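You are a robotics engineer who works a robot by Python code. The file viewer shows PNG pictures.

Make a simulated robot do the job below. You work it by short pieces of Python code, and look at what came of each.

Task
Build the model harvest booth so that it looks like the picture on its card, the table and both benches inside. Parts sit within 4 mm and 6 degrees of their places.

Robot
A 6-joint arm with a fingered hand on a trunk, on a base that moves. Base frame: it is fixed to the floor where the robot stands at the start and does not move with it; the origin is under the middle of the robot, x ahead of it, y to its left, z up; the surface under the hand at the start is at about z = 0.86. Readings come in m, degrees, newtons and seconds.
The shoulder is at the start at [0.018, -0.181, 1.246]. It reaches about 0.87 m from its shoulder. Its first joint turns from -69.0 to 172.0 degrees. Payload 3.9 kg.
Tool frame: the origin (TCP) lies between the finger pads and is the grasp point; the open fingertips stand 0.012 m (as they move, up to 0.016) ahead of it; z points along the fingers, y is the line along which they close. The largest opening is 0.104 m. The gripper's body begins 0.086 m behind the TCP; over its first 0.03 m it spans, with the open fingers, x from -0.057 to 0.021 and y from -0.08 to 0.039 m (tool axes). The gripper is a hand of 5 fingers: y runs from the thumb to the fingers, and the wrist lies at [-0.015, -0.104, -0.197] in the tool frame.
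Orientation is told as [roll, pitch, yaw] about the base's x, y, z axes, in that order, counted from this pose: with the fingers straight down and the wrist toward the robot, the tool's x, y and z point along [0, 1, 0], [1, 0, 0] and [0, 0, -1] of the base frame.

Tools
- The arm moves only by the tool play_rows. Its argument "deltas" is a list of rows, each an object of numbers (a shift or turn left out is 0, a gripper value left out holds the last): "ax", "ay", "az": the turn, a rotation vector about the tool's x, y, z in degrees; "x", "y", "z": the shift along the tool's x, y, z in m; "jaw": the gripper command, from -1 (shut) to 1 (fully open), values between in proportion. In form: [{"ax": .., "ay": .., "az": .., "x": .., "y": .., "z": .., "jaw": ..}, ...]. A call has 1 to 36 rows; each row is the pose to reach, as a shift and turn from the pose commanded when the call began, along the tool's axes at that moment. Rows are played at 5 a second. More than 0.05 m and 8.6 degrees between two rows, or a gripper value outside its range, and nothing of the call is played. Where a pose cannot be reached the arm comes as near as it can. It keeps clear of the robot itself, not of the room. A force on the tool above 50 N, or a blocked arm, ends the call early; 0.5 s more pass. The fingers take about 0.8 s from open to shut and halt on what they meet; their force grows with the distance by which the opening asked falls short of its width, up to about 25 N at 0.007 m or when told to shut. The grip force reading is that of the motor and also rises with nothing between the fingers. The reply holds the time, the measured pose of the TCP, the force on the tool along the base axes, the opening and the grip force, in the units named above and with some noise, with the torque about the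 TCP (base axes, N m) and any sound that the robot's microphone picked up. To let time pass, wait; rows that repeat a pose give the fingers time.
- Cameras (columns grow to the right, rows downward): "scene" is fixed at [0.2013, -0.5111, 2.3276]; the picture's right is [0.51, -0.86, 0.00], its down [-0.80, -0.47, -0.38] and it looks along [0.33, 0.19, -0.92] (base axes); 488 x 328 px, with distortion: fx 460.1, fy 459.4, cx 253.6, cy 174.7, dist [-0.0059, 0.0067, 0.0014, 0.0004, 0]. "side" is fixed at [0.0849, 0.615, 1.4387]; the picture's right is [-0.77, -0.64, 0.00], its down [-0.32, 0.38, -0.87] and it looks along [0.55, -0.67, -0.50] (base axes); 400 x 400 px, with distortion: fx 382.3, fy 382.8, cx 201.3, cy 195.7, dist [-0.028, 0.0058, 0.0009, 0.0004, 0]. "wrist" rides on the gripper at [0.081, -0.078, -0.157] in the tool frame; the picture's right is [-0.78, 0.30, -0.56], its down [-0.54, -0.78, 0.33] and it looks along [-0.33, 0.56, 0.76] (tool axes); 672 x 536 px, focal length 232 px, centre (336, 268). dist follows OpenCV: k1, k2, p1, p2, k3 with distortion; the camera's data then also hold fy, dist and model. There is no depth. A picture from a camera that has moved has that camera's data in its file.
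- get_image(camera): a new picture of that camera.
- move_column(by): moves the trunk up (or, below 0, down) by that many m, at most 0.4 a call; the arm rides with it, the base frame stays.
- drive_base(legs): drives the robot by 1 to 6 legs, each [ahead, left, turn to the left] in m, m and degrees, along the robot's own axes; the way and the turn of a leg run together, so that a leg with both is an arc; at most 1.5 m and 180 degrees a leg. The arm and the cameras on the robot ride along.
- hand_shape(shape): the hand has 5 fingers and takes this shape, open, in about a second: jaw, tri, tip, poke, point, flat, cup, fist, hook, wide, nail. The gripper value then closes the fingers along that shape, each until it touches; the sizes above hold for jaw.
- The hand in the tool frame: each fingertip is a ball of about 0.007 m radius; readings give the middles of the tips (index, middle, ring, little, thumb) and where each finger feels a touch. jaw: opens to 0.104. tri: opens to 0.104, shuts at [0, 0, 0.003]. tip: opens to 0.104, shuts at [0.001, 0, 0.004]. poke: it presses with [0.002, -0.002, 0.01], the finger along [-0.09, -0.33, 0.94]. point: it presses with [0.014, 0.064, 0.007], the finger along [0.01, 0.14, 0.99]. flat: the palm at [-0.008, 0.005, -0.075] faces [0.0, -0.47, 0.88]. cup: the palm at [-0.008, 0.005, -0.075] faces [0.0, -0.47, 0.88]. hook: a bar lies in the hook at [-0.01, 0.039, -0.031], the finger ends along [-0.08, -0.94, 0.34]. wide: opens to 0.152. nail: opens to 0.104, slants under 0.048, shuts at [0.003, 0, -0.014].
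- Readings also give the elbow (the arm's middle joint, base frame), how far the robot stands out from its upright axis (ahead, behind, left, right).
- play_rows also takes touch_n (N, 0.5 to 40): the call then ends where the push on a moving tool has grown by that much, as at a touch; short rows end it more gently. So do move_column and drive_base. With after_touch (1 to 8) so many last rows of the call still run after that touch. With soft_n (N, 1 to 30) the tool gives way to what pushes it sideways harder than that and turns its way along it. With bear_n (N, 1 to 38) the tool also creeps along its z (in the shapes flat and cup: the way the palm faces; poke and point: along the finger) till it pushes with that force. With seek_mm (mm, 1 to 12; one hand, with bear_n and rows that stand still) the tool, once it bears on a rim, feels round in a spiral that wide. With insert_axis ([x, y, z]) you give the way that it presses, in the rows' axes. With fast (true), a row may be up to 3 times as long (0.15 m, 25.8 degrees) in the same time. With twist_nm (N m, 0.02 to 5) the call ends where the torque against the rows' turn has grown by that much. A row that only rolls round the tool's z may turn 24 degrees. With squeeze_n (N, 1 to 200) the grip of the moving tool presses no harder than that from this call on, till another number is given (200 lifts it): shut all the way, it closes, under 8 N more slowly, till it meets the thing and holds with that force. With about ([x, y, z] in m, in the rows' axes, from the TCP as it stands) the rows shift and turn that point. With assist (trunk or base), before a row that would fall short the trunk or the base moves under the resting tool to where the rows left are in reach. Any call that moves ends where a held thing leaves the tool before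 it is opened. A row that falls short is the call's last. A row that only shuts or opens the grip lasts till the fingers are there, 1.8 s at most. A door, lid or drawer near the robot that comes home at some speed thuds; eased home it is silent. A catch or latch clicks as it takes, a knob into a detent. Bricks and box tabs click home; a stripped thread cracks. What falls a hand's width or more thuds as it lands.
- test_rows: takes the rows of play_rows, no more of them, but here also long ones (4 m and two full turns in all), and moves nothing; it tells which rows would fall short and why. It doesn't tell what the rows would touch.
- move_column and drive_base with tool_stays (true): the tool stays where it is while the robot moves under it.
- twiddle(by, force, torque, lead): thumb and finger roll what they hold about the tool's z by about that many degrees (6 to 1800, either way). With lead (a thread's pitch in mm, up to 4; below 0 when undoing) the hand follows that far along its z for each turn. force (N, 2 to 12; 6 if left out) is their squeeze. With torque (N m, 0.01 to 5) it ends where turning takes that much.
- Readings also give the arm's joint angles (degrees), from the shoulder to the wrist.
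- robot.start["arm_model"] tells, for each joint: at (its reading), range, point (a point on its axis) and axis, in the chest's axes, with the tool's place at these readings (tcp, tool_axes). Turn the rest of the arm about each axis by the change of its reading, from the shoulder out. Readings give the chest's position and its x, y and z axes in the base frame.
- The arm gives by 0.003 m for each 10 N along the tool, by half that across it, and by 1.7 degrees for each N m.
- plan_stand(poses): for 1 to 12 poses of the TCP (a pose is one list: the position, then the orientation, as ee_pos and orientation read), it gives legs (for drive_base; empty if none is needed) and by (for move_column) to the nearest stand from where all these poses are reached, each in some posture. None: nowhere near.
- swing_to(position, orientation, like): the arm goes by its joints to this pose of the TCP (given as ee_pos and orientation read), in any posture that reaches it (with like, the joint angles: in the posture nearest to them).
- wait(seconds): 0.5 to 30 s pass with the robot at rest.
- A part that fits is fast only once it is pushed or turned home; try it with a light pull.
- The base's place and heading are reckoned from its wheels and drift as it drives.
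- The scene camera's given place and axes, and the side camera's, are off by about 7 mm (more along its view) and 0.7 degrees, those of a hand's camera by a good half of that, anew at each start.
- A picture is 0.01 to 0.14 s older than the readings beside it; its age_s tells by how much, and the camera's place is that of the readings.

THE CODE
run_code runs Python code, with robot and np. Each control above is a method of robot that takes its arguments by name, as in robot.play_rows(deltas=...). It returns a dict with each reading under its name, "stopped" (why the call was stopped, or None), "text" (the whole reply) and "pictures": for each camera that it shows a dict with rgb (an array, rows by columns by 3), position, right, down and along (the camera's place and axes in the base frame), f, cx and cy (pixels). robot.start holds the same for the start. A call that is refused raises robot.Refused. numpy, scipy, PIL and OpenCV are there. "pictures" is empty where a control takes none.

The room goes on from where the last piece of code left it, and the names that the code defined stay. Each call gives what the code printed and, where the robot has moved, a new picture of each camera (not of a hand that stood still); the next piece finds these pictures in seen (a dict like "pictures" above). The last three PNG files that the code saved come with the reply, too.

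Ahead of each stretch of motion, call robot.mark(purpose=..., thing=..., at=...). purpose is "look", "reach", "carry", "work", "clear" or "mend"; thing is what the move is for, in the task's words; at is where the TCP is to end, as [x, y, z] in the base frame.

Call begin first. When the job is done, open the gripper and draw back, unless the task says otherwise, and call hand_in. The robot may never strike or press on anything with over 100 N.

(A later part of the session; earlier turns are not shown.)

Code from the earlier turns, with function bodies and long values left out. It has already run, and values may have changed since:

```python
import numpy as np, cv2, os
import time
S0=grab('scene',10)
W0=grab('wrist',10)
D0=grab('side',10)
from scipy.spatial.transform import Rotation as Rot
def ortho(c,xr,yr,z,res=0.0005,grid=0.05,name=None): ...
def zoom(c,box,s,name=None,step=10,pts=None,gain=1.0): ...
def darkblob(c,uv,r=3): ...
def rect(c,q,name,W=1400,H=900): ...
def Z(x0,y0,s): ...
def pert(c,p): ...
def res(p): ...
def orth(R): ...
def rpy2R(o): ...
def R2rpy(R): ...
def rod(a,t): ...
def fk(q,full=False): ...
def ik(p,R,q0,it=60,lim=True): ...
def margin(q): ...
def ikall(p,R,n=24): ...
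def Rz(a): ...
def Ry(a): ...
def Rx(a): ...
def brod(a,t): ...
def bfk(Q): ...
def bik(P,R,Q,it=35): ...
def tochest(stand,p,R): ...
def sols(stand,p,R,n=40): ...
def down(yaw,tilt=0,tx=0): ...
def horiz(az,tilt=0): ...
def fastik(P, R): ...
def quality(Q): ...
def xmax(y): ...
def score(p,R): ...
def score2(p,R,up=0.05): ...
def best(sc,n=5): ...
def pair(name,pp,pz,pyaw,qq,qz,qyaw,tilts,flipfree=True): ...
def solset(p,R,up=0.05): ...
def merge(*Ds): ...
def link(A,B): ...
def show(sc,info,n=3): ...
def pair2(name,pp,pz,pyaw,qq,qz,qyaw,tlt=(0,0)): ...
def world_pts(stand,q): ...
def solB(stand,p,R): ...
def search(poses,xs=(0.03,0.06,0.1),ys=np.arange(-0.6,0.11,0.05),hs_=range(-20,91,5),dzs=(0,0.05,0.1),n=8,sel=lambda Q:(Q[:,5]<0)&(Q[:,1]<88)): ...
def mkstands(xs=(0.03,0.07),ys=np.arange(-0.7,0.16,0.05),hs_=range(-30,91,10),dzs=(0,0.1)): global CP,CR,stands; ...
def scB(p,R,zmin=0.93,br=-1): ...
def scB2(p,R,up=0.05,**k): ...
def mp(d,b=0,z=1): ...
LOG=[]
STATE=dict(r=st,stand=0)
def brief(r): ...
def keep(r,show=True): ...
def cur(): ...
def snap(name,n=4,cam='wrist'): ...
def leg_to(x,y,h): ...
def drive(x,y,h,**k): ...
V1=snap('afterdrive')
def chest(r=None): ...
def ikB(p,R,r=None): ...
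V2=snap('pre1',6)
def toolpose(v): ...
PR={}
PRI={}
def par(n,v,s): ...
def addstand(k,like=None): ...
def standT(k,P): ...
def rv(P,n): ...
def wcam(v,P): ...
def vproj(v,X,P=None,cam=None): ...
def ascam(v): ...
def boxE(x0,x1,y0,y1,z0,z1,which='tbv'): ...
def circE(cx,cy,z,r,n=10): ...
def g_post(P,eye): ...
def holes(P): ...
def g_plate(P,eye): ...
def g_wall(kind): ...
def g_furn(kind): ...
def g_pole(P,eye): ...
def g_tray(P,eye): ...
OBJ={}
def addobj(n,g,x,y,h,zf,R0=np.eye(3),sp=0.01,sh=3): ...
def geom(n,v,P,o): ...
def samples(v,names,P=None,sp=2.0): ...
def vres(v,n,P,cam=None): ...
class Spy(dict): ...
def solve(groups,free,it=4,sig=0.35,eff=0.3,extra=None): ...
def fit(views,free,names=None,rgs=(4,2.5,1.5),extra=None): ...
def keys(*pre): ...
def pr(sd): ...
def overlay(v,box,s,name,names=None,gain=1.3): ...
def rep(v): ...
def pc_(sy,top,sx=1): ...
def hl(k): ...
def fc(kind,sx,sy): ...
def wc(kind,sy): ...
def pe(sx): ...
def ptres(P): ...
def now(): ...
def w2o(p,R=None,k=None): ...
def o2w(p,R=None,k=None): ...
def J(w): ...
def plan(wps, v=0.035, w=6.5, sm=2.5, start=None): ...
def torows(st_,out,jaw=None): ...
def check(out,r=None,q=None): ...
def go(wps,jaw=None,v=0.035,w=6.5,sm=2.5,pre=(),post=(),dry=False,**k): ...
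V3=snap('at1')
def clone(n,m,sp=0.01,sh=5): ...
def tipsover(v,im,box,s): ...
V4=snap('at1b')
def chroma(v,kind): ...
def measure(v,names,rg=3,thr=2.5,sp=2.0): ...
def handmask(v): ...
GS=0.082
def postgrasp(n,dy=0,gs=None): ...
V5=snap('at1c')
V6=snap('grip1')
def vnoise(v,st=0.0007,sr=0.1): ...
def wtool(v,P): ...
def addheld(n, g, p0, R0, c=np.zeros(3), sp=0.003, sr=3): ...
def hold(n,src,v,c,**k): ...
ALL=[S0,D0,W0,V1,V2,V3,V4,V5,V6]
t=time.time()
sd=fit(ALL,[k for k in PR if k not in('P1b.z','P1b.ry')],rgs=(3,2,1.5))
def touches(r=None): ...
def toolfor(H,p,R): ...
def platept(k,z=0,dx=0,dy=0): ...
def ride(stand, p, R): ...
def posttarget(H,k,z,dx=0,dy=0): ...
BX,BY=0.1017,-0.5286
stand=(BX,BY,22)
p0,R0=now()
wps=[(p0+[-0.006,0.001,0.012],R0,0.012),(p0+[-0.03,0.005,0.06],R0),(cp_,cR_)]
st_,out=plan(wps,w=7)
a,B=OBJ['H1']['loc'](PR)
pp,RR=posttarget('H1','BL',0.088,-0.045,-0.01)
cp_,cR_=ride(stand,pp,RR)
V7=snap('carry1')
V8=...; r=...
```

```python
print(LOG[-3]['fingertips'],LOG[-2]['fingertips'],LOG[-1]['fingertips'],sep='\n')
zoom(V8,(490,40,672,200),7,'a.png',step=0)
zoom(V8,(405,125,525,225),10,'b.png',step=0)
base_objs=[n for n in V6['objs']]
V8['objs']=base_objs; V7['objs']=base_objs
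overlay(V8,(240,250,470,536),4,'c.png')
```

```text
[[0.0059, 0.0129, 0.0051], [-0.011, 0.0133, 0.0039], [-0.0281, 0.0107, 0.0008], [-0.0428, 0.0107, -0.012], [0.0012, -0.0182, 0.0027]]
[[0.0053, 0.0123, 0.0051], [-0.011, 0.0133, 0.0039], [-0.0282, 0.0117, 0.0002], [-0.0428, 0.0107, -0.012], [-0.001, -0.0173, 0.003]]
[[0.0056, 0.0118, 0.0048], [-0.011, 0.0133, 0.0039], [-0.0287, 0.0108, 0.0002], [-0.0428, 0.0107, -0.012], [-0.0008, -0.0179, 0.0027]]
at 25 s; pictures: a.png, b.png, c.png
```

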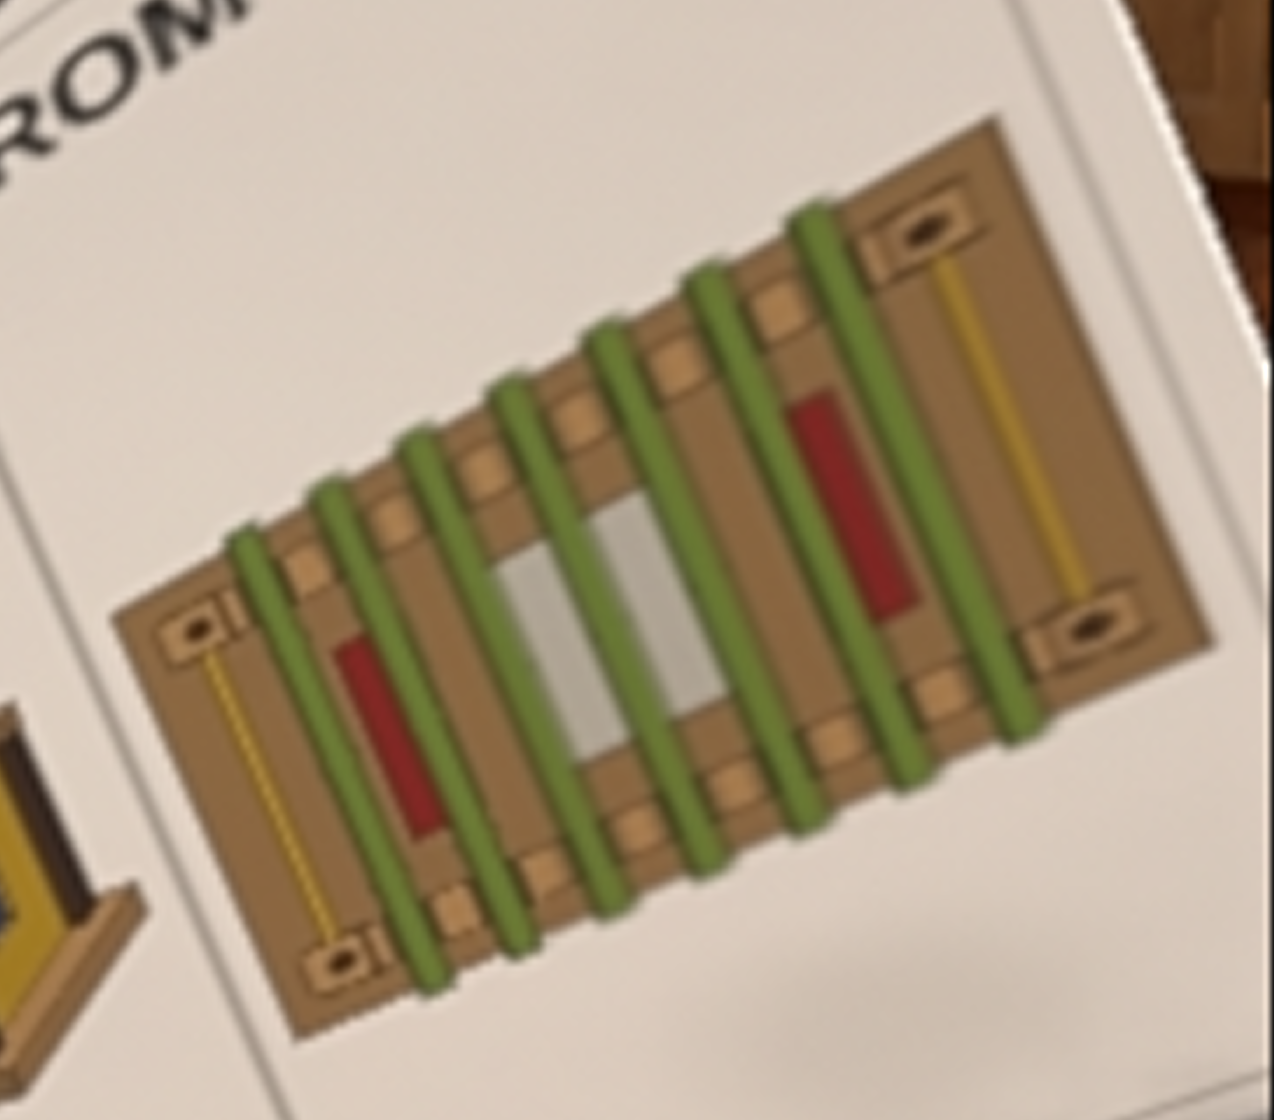

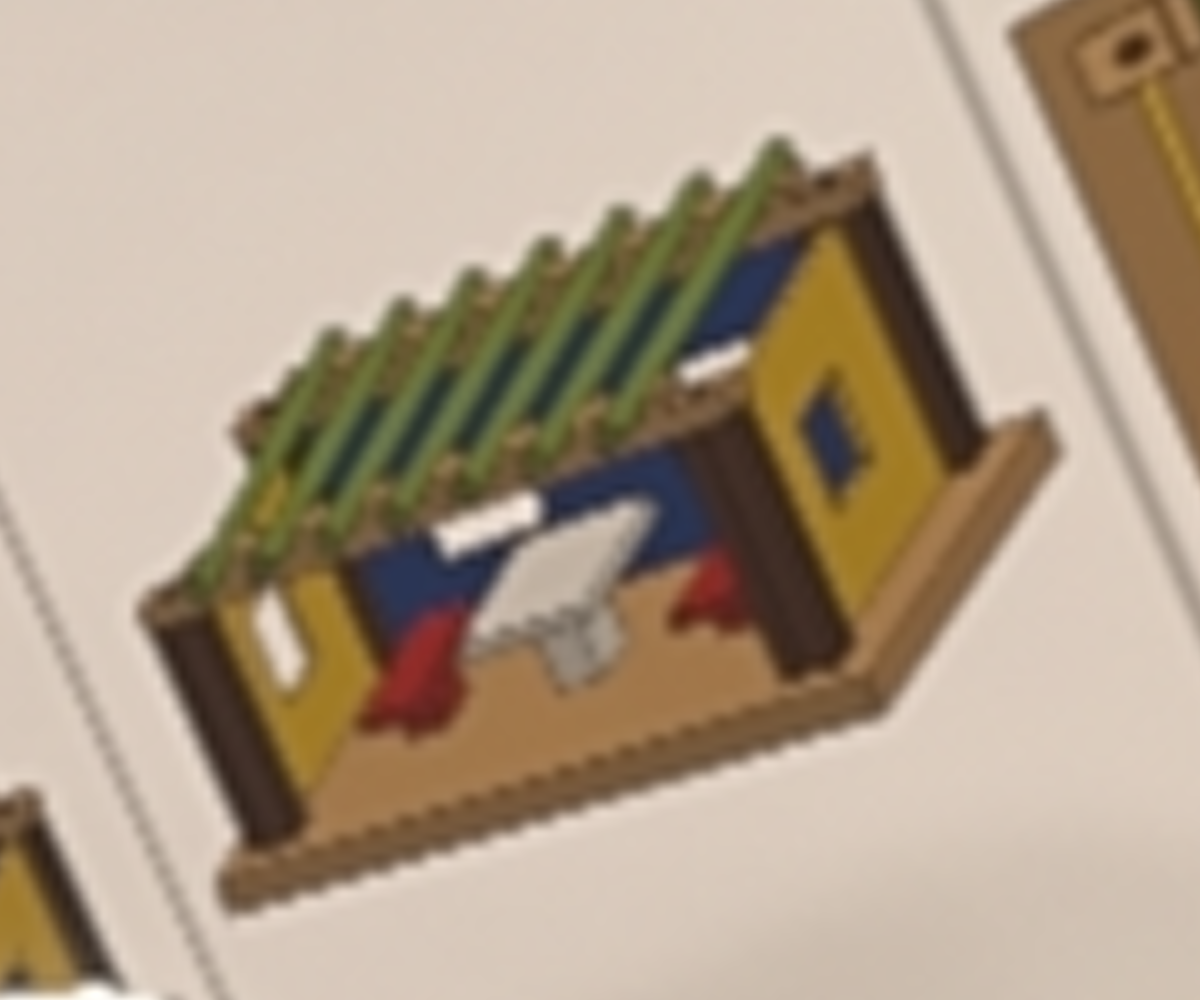

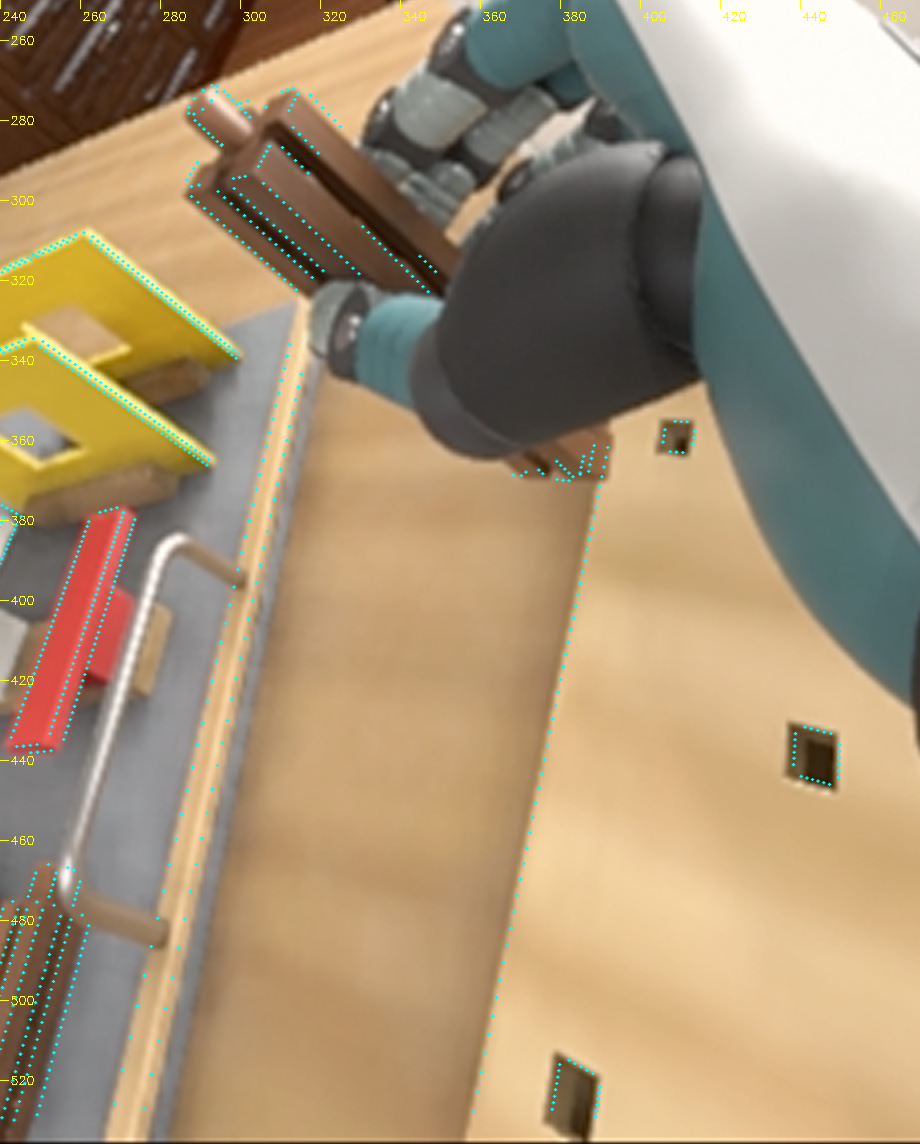

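```python
def rehold(n,old,c,**k):
    a,B=OBJ[old]['loc'](PR); addheld(n,OBJ[old]['g'],a,B,c,**k)
rehold('H1b','H1',np.array([0,0,GS]),sp=0.002,sr=3)
for v in (V7,V8): v['objs']=[n for n in base_objs if n!='H1']+['H1b']; vnoise(v,0.0005,0.07)
def fixedview(cam,name,wv,objs,n=6):
    v=snap(name,n,cam); v['objs']=objs; v['wv']=wv; return v
def addheld(n,g,p0,R0,c=np.zeros(3),sp=0.003,sr=3):
    for a in 'xyz': par(n+'.'+a,0,sp); par(n+'.r'+a,0,sr)
    def loc(P):
        R=rv(P,n)@R0; return p0+R0@c+np.array([P[n+'.x'],P[n+'.y'],P[n+'.z']])-R@c,R
    def pose(P,v):
        p,R=wtool(v.get('wv',v),P); a,B=loc(P); return p+R@a,R@B
    OBJ[n]=dict(g=g,pose=pose,loc=loc)
rehold('H1b','H1',np.array([0,0,GS]),sp=0.002,sr=3)
V7['skip']=['H1b']
def contres(H,T,half,ax=1,s=0.0005):
    T=[t for t in T]; 
    def f(P):
        a,B=OBJ[H]['loc'](P); y=[((np.array(t)-a)@B)[ax] for t in T if t is not None]
        fy=[u for u in y[:-1]]; return np.array([(np.mean(fy[:2])+y[-1])/2/s])
    return f
c1=contres('H1',[[0.0078,0.0085,0.0048],[-0.0105,0.0081,0.0033],[-0.0008,-0.0136,0.0024]],0.011); c2=contres('H1b',touches(),0.011)
PR['plate.hw']=0.0125; PRI['plate.hw']=(0.0125,0.001)
fit([V8],keys('st2'),names=['plate','B2','YN','YF','tray','TB'],rgs=(4,2))
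fit([V8],keys('H1b'),names=['H1b'],rgs=(4,2.5,1.5),extra=c2)
ALL=[S0,D0,W0,V1,V2,V3,V4,V5,V6,V7,V8]
t=time.time(); sd=fit(ALL,[k for k in PR if k not in('P1b.z','P1b.ry')],rgs=(2.5,1.5),extra=lambda P:np.r_[c1(P),c2(P)]); print(time.time()-t)
pr({k:sd[k] for k in keys('wrist','st1','st2','z','post','H1','H1b','plate','v_pl1','v_carry1')}); rep(V7); rep(V8)
D8=fixedview('side','D8',V8,['H1b','plate']); S8=fixedview('scene','S8',V8,['H1b','plate'])
overlay(V8,(270,255,470,470),5.5,'a.png',gain=1.5); overlay(D8,(205,85,310,185),10,'b.png',gain=1.6); overlay(V7,(0,200,500,536),2.5,'c.png')
```

```text
11.396759510040283
wrist.x 3.02±0.46; wrist.rx -0.14±0.04; wrist.y -4.41±0.46; wrist.ry 0.07±0.04; wrist.z -5.11±0.43; wrist.rz -0.07±0.05; wrist.f 5.53±0.62; st1.x 0.53±0.91; st1.y 7.23±1.06; st1.h 0.51±0.10; post.w 21.94±0.04; post.g 4.97±0.02; post.L 119.93±0.20; post.tw 11.57±0.14; post.tl 11.35±0.16; post.pw 7.75±0.05; post.pl 11.36±0.06; plate.hx 160.90±0.50; plate.hy 230.53±0.61; plate.m 66.03±0.29; plate.Lx 211.20±0.43; plate.Ly 280.84±0.58; plate.t 16.00±3.00; plate.hw 11.58±0.16; z.tray 868.21±0.26; z.plate 878.88±0.36; z.tab 926.84±0.26; z.ben 908.73±0.26; z.pole 874.90±0.28; plate.x 719.35±1.04; plate.y -485.08±0.98; plate.h -2.54±0.12; H1.x 1.81±0.46; H1.rx 1.63±0.56; H1.y -0.70±0.38; H1.ry -0.41±0.26; H1.z 0.87±0.72; H1.rz 4.41±0.24; st2.x 1.41±1.06; st2.y 3.45±1.09; st2.h 0.50±0.13; H1b.x 0.04±0.45; H1b.rx 3.14±0.45; H1b.y -1.28±0.37; H1b.ry -3.05±0.25; H1b.z 0.19±0.66; H1b.rz -0.74±0.19; v_carry1.x 0.33±0.41; v_carry1.rx 0.07±0.06; v_carry1.y -0.12±0.34; v_carry1.ry -0.05±0.06; v_carry1.z 0.14±0.39; v_carry1.rz 0.03±0.05; v_pl1.x 0.00±0.50; v_pl1.rx 0.01±0.04; v_pl1.y -0.00±0.50; v_pl1.ry 0.08±0.05; v_pl1.z -0.16±0.40; v_pl1.rz 0.00±0.07
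carry1 {'BW': (221, 0.73), 'B1': (155, 0.45), 'tray': (43, 0.29), 'L0': (41, 0.21), 'L1': (41, 0.24), 'L2': (22, 0.51)}
pl1 {'P2': (239, 0.21), 'P3': (206, 0.2), 'P4': (190, 0.2), 'plate': (88, 0.08), 'YN': (124, 0.66), 'YF': (101, 0.57), 'BW': (80, 0.51), 'TB': (96, 0.29), 'B1': (58, 0.71), 'B2': (87, 0.51), 'tray': (166, 0.24), 'H1b': (146, 0.2), 'L0': (75, 0.43), 'L1': (90, 0.66), 'L2': (91, 0.69), 'L3': (49, 0.87), 'L4': (49, 0.81), 'L5': (49, 0.79), 'L6': (49, 0.19)}
at 25 s; pictures: a.png, b.png, c.png
```

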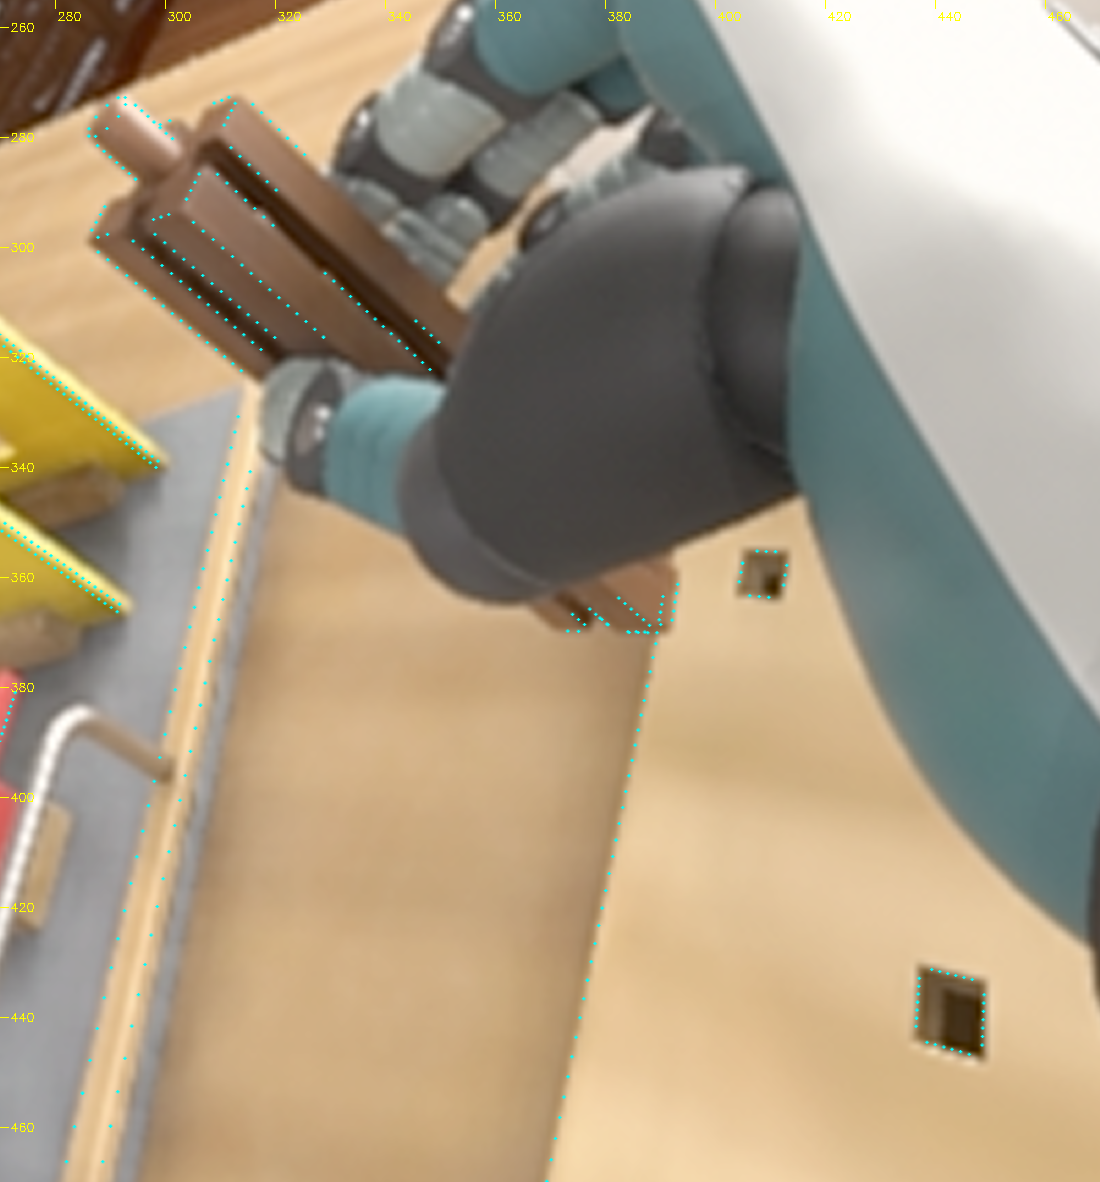

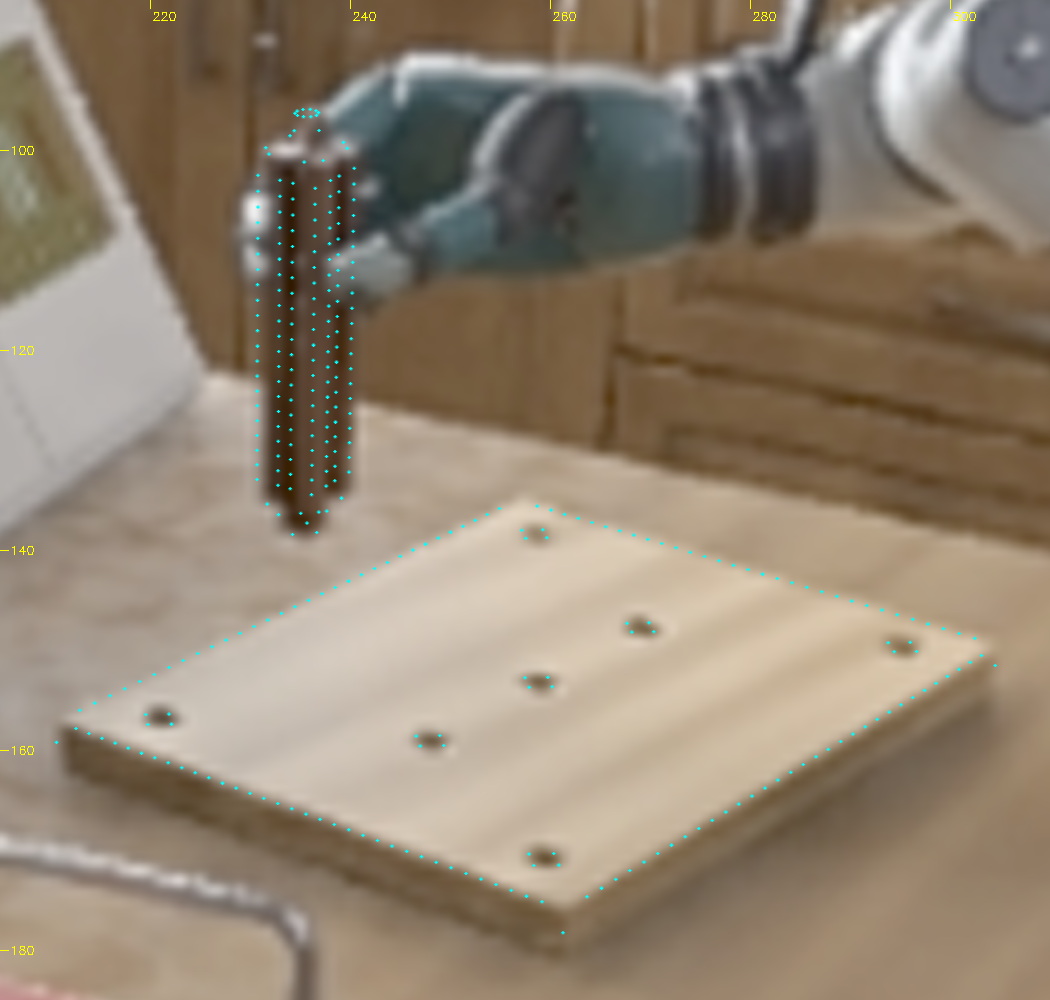

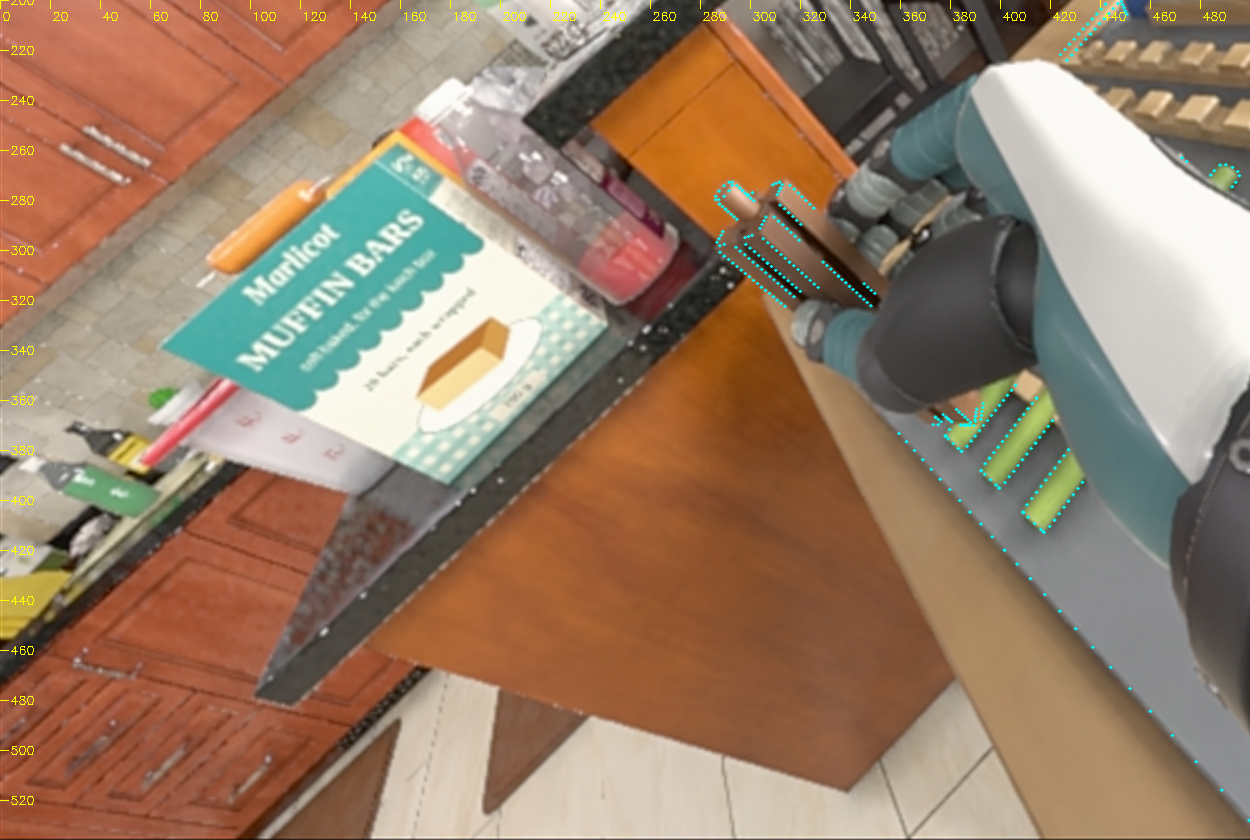

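```python
_m2=measure
WT={}
def measure(v,names,rg=3,thr=2.5,sp=2.0):
    _m2(v,names,rg,thr,sp)
    for n in names:
        if n in v.get('M',{}):
            f=WT.get(n,0.3 if OBJ[n]['g'] is g_pole else 1.0); v['M'][n]['w']=v['M'][n]['w']*f
WT.update(YN=0.4,YF=0.4,BW=0.4,tray=0.5,plate=1.5)
PRI['wrist.f']=(0,0.0015)
for k,v_ in {'post.w':.022,'post.L':.12,'plate.hx':.16,'plate.hy':.23,'plate.m':.066}.items(): PRI[k]=(v_,0.0002)
D8['hide']=[[(225,85),(320,85),(320,117),(238,117),(225,114)]]; S8['objs']=['plate']; 
ALL=[S0,D0,W0,V1,V2,V3,V4,V5,V6,V7,V8,D8]
sd=fit(ALL,[k for k in PR if k not in('P1b.z','P1b.ry')],rgs=(1.5,1.5),extra=lambda P:np.r_[c1(P),c2(P)])
pr({k:sd[k] for k in keys('wrist','st1','st2','z','post','H1b','plate','v_pl1')}); rep(V8); rep(D8)
tp,tR=posttarget('H1b','BL',0.0113+0.007); print(tp,R2rpy(tR))
r=go([(tp+[0,0,0.02],tR),(tp,tR,0.012)],v=0.025)
print(touches())
V9=snap('pl1b'); V9['objs']=V8['objs']; D9=fixedview('side','D9',V9,['H1b','plate'])
overlay(V9,(270,255,470,536),4,'a.png',gain=1.5); overlay(D9,(200,105,270,175),14,'b.png',gain=1.6)
```

```text
wrist.x 2.05±0.44; wrist.rx -0.10±0.04; wrist.y -3.60±0.44; wrist.ry 0.18±0.04; wrist.z -4.80±0.41; wrist.rz -0.10±0.06; wrist.f 1.92±0.77; st1.x 0.30±0.91; st1.y 6.95±1.01; st1.h 0.57±0.10; post.w 21.94±0.03; post.g 4.97±0.02; post.L 119.82±0.13; post.tw 11.58±0.14; post.tl 11.26±0.16; post.pw 7.75±0.05; post.pl 11.38±0.05; plate.hx 160.17±0.18; plate.hy 230.09±0.18; plate.m 65.92±0.13; plate.Lx 210.99±0.29; plate.Ly 280.39±0.26; plate.t 16.00±3.00; plate.hw 11.53±0.11; z.tray 868.21±0.25; z.plate 878.69±0.32; z.tab 926.82±0.26; z.ben 908.70±0.26; z.pole 875.09±0.32; plate.x 719.60±0.99; plate.y -484.87±0.95; plate.h -2.51±0.11; st2.x 1.46±0.98; st2.y 3.62±1.08; st2.h 0.46±0.13; H1b.x 0.11±0.43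; H1b.rx 3.02±0.45; H1b.y -1.41±0.36; H1b.ry -2.81±0.24; H1b.z -0.84±0.60; H1b.rz -0.81±0.19; v_pl1.x 0.00±0.50; v_pl1.rx 0.06±0.05; v_pl1.y -0.00±0.50; v_pl1.ry 0.07±0.06; v_pl1.z -0.62±0.39; v_pl1.rz -0.00±0.07
pl1 {'P2': (238, 0.2), 'P3': (206, 0.21), 'P4': (191, 0.2), 'plate': (88, 0.08), 'YN': (121, 0.59), 'YF': (100, 0.7), 'BW': (79, 0.64), 'TB': (95, 0.36), 'B1': (58, 0.48), 'B2': (87, 0.52), 'tray': (167, 0.35), 'H1b': (146, 0.23), 'L0': (74, 0.28), 'L1': (90, 0.42), 'L2': (90, 0.39), 'L3': (49, 0.58), 'L4': (50, 0.86), 'L5': (50, 0.7), 'L6': (49, 0.43)}
D8 {'H1b': (65, 0.48), 'plate': (127, 0.06)}
[ 0.8038 -0.3834  0.9805] [78.6956 -4.8227 -6.4478]
rows 7 err 0.0000 sv 0.050 margin 26 maxdq 5 elbowz 0.964 W1z 1.040 qend [ 31.   3.  79.  51. -34.  34.]
stopped: None | clock=26.8 ee_pos=[0.8026, -0.3819, 0.9803] orient=[78.4, -4.9, -6.4] ft_for=[0.0, 0.1, -0.9] torque=[-0.02, -0.01, -0.01] grippe=0.0117 grasp_=21.7 joint=[31.1, 2.9, 0.0, 79.3, 49.1, -34.6, 35.3] robot=[0.0993, -0.525, 21.7]
    touch: [[0.0061, 0.009, 0.0049], [-0.0111, 0.0075, 0.003], [-0.0274, 0.0076, -0.0005], -, [-0.0017, -0.0131, 0.0033]] / joints allow a turn about the tool's z of: [110.0, -10.0]
   miss mm [-0.5  1.4  0.2] deg [-0.17  0.06  0.14]
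[[0.0061, 0.009, 0.0049], [-0.0111, 0.0075, 0.003], [-0.0274, 0.0076, -0.0005], None, [-0.0017, -0.0131, 0.0033]]
at 27 s; pictures: scene, wrist, side, a.png, b.png
```

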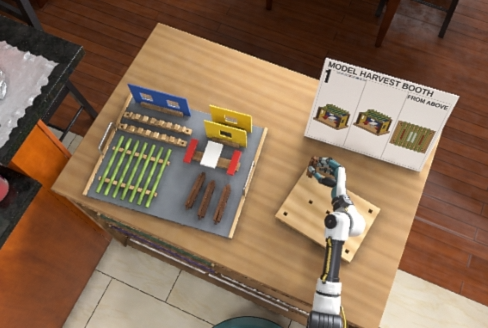

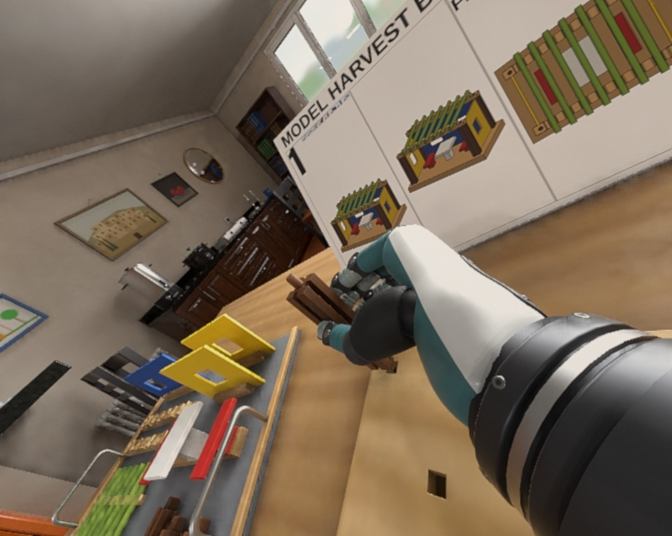

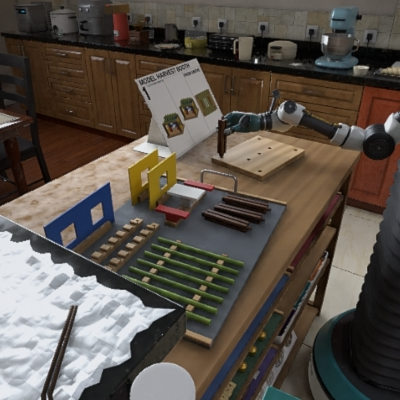

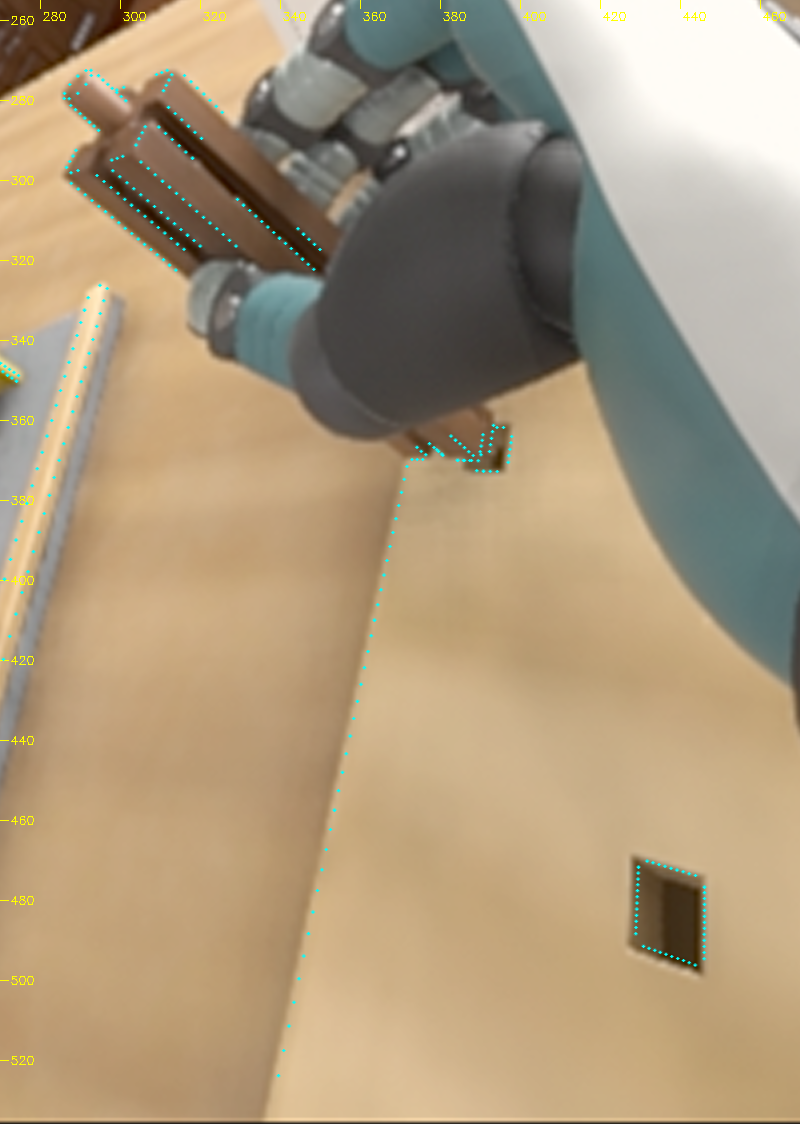

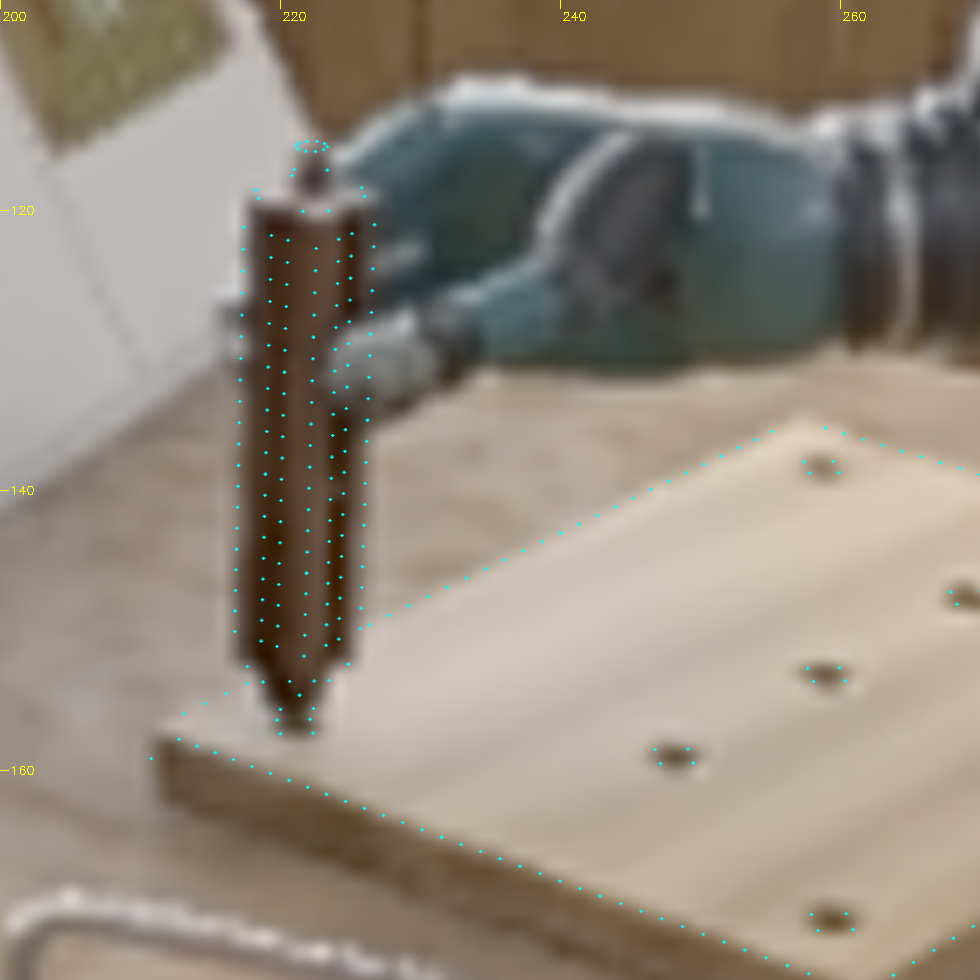

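```python
vnoise(V9,0.0006,0.08)
PR['plate.hw']=0.0127
sd=fit([V8,V9],['plate.hw']+keys('v_pl1b','v_pl1'),names=['plate'],rgs=(2,1.5,1.2)); pr(sd)
rehold('H1c','H1b',np.array([0,0,GS]),sp=0.0007,sr=1)
for v in (V9,D9): v['objs']=[n for n in v['objs'] if n!='H1b']+['H1c']
D9['hide']=[[(223,105),(290,105),(290,137),(223,137)],[(210,124),(219,124),(219,134),(210,134)]]
c3=contres('H1c',touches(),0.011)
sd=fit([V9,D9],keys('v_pl1b','H1c'),names=['plate','H1c','P2','P3','P4','TB','B2'],rgs=(2,1.5,1.2),extra=c3); pr(sd)
def inplate(H,v,loc):
    p,R=OBJ[H]['pose'](PR,v); q,Q=OBJ['plate']['pose'](PR); return Q.T@(p+R@np.array(loc)-q),Q.T@R
def posterr(H,v,k):
    t,R=inplate(H,v,[0,0,-PR['post.tl']]); e=t-[*holes(PR)[k],0]
    print('tip err mm',(e*1e3).round(2),'rot',np.degrees(Rot.from_matrix(R@Rz(90)).as_rotvec()).round(2)); return e
posterr('H1c',V9,'BL')
overlay(V9,(360,345,410,385),22,'a.png',gain=1.4); zoom(V9,(360,345,410,385),22,'b.png',gain=1.4); zoom(V9,(415,460,460,505),20,'c.png',gain=1.6)
```

```text
plate.hw 12.01±0.07; v_pl1.x -0.10±0.20; v_pl1.rx 0.03±0.06; v_pl1.y 0.08±0.23; v_pl1.ry 0.01±0.06; v_pl1.z -0.52±0.30; v_pl1.rz -0.04±0.05; v_pl1b.x 0.40±0.13; v_pl1b.rx -0.03±0.06; v_pl1b.y -0.25±0.16; v_pl1b.ry -0.01±0.07; v_pl1b.z -1.00±0.22; v_pl1b.rz 0.02±0.06
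v_pl1b.x 0.39±0.11; v_pl1b.rx -0.11±0.04; v_pl1b.y -0.06±0.09; v_pl1b.ry 0.05±0.05; v_pl1b.z -1.04±0.19; v_pl1b.rz 0.07±0.02; H1c.x 0.08±0.17; H1c.rx -0.00±0.41; H1c.y -0.16±0.17; H1c.ry 0.00±0.25; H1c.z -0.37±0.36; H1c.rz -0.26±0.18
tip err mm [-0.08  0.46  6.29] rot [-0.3  -0.16  0.26]
at 27 s; pictures: a.png, b.png, c.png
```

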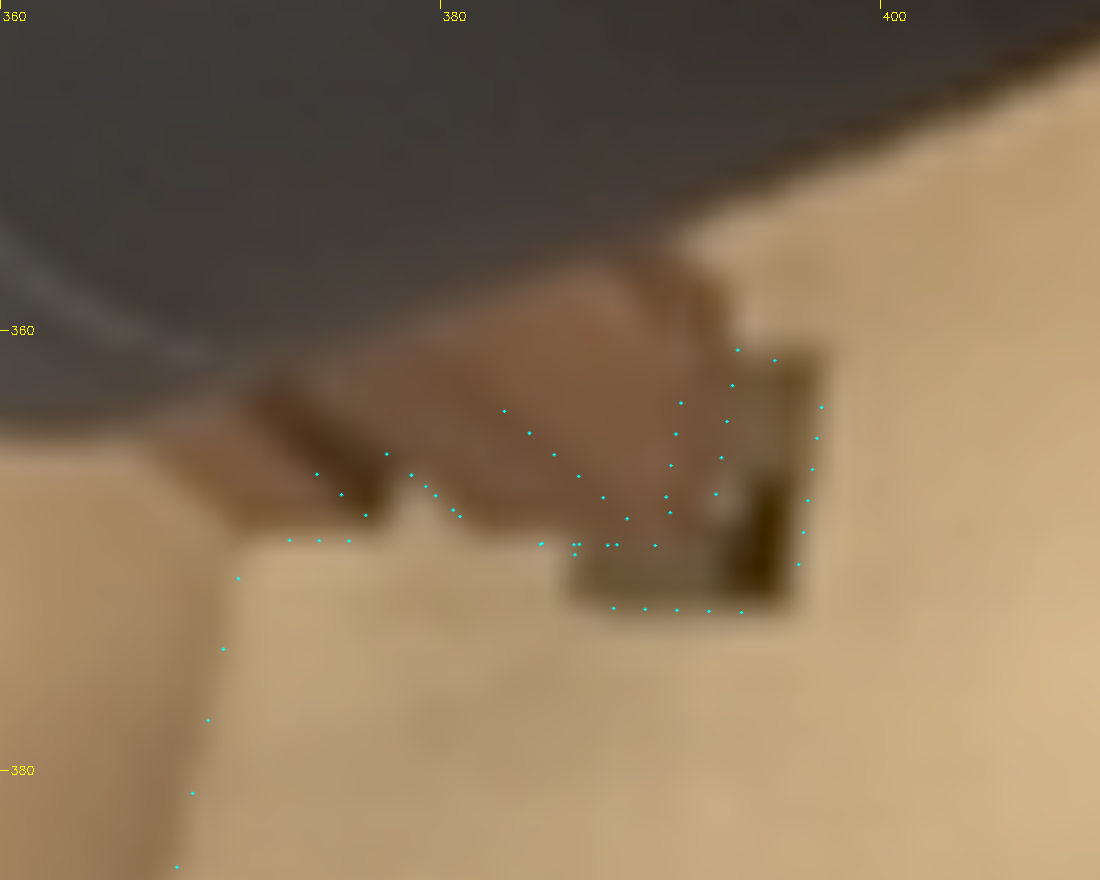

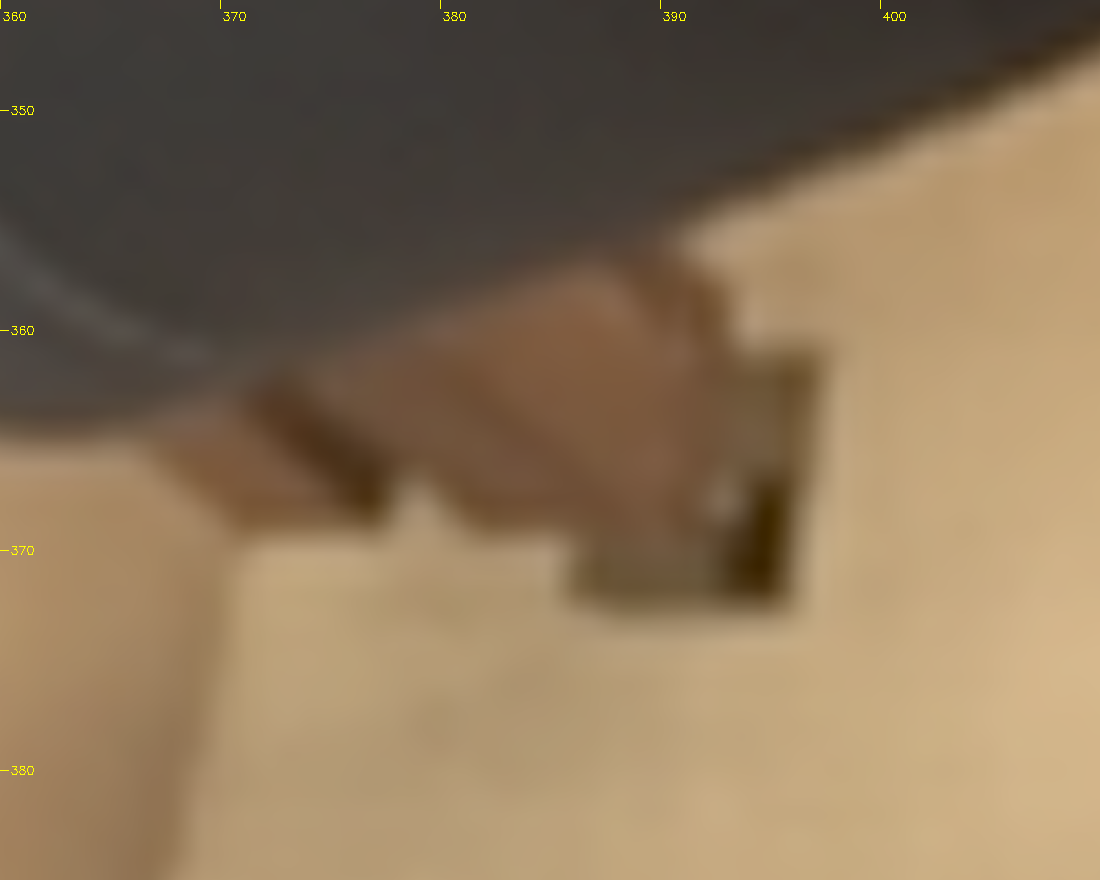

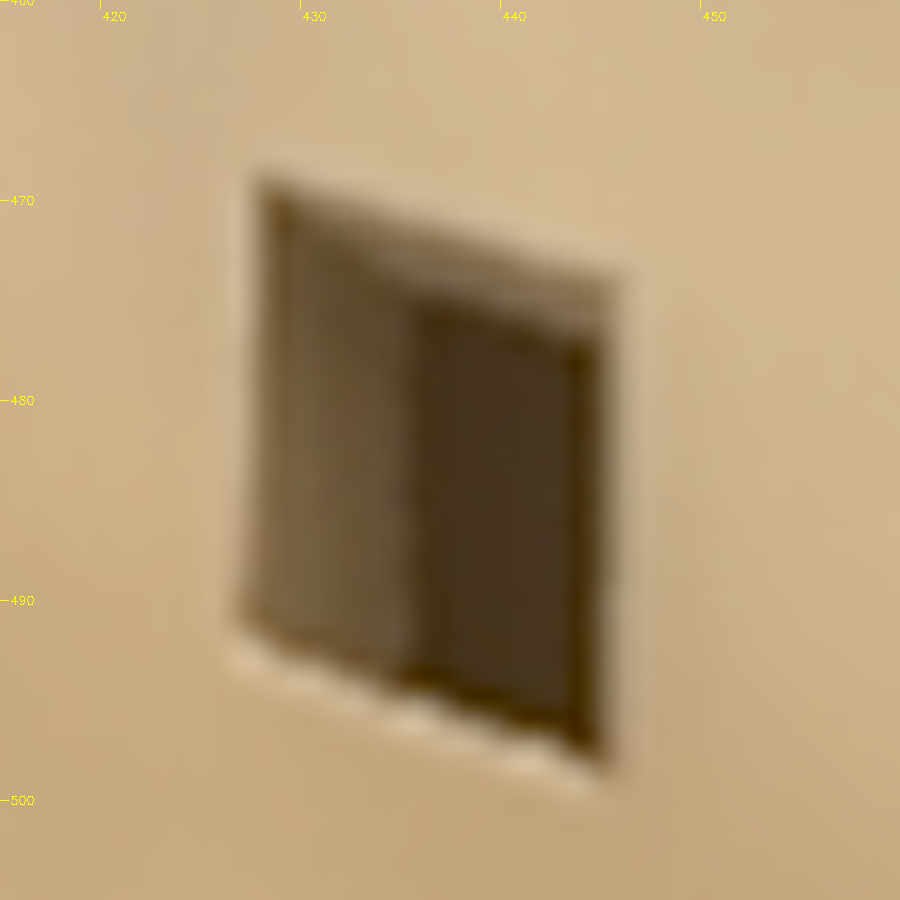

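```python
def plateR(): return w2o(np.zeros(3),OBJ['plate']['pose'](PR)[1])[1]
p0,R0=now(); d=plateR()@np.array([-0.0002,-0.00045,0])
r=go([(p0+d+[0,0,-0.002],R0,0.004),(p0+d+[0,0,-0.0195],R0,0.004)],sm=1,touch_n=4)
print(touches(),'sunk',(p0-now()[0])[2])
V10=snap('pl1c'); V10['objs']=V9['objs']; vnoise(V10,0.0006,0.08)
overlay(V10,(270,255,430,400),7,'a.png',gain=1.4)
```

```text
rows 6 err 0.0000 sv 0.047 margin 26 maxdq 2 elbowz 0.973 W1z 1.024 qend [ 31.   4.  76.  54. -33.  30.]
stopped: None | clock=28.4 ee_pos=[0.8026, -0.3835, 0.962] orient=[78.8, -4.9, -6.4] ft_for=[0.0, 0.6, 2.0] torque=[0.04, 0.01, 0.02] grippe=0.0117 grasp_=21.8 joint=[30.7, 3.4, 0.0, 76.9, 53.3, -32.6, 31.1] robot=[0.0993, -0.525, 21.7]
    touch: [[0.0058, 0.0092, 0.0044], [-0.0109, 0.008, 0.0026], [-0.0281, 0.0077, -0.0008], -, [-0.0011, -0.0137, 0.0027]] / joints allow a turn about the tool's z of: [110.0, -10.0]
   miss mm [ 2.2 -1.8  2.7] deg [ 0.2  -0.28 -0.02]
[[0.0058, 0.0092, 0.0044], [-0.0109, 0.008, 0.0026], [-0.0281, 0.0077, -0.0008], None, [-0.0011, -0.0137, 0.0027]] sunk 0.016766433926327706
at 28 s; pictures: scene, wrist, side, a.png
```

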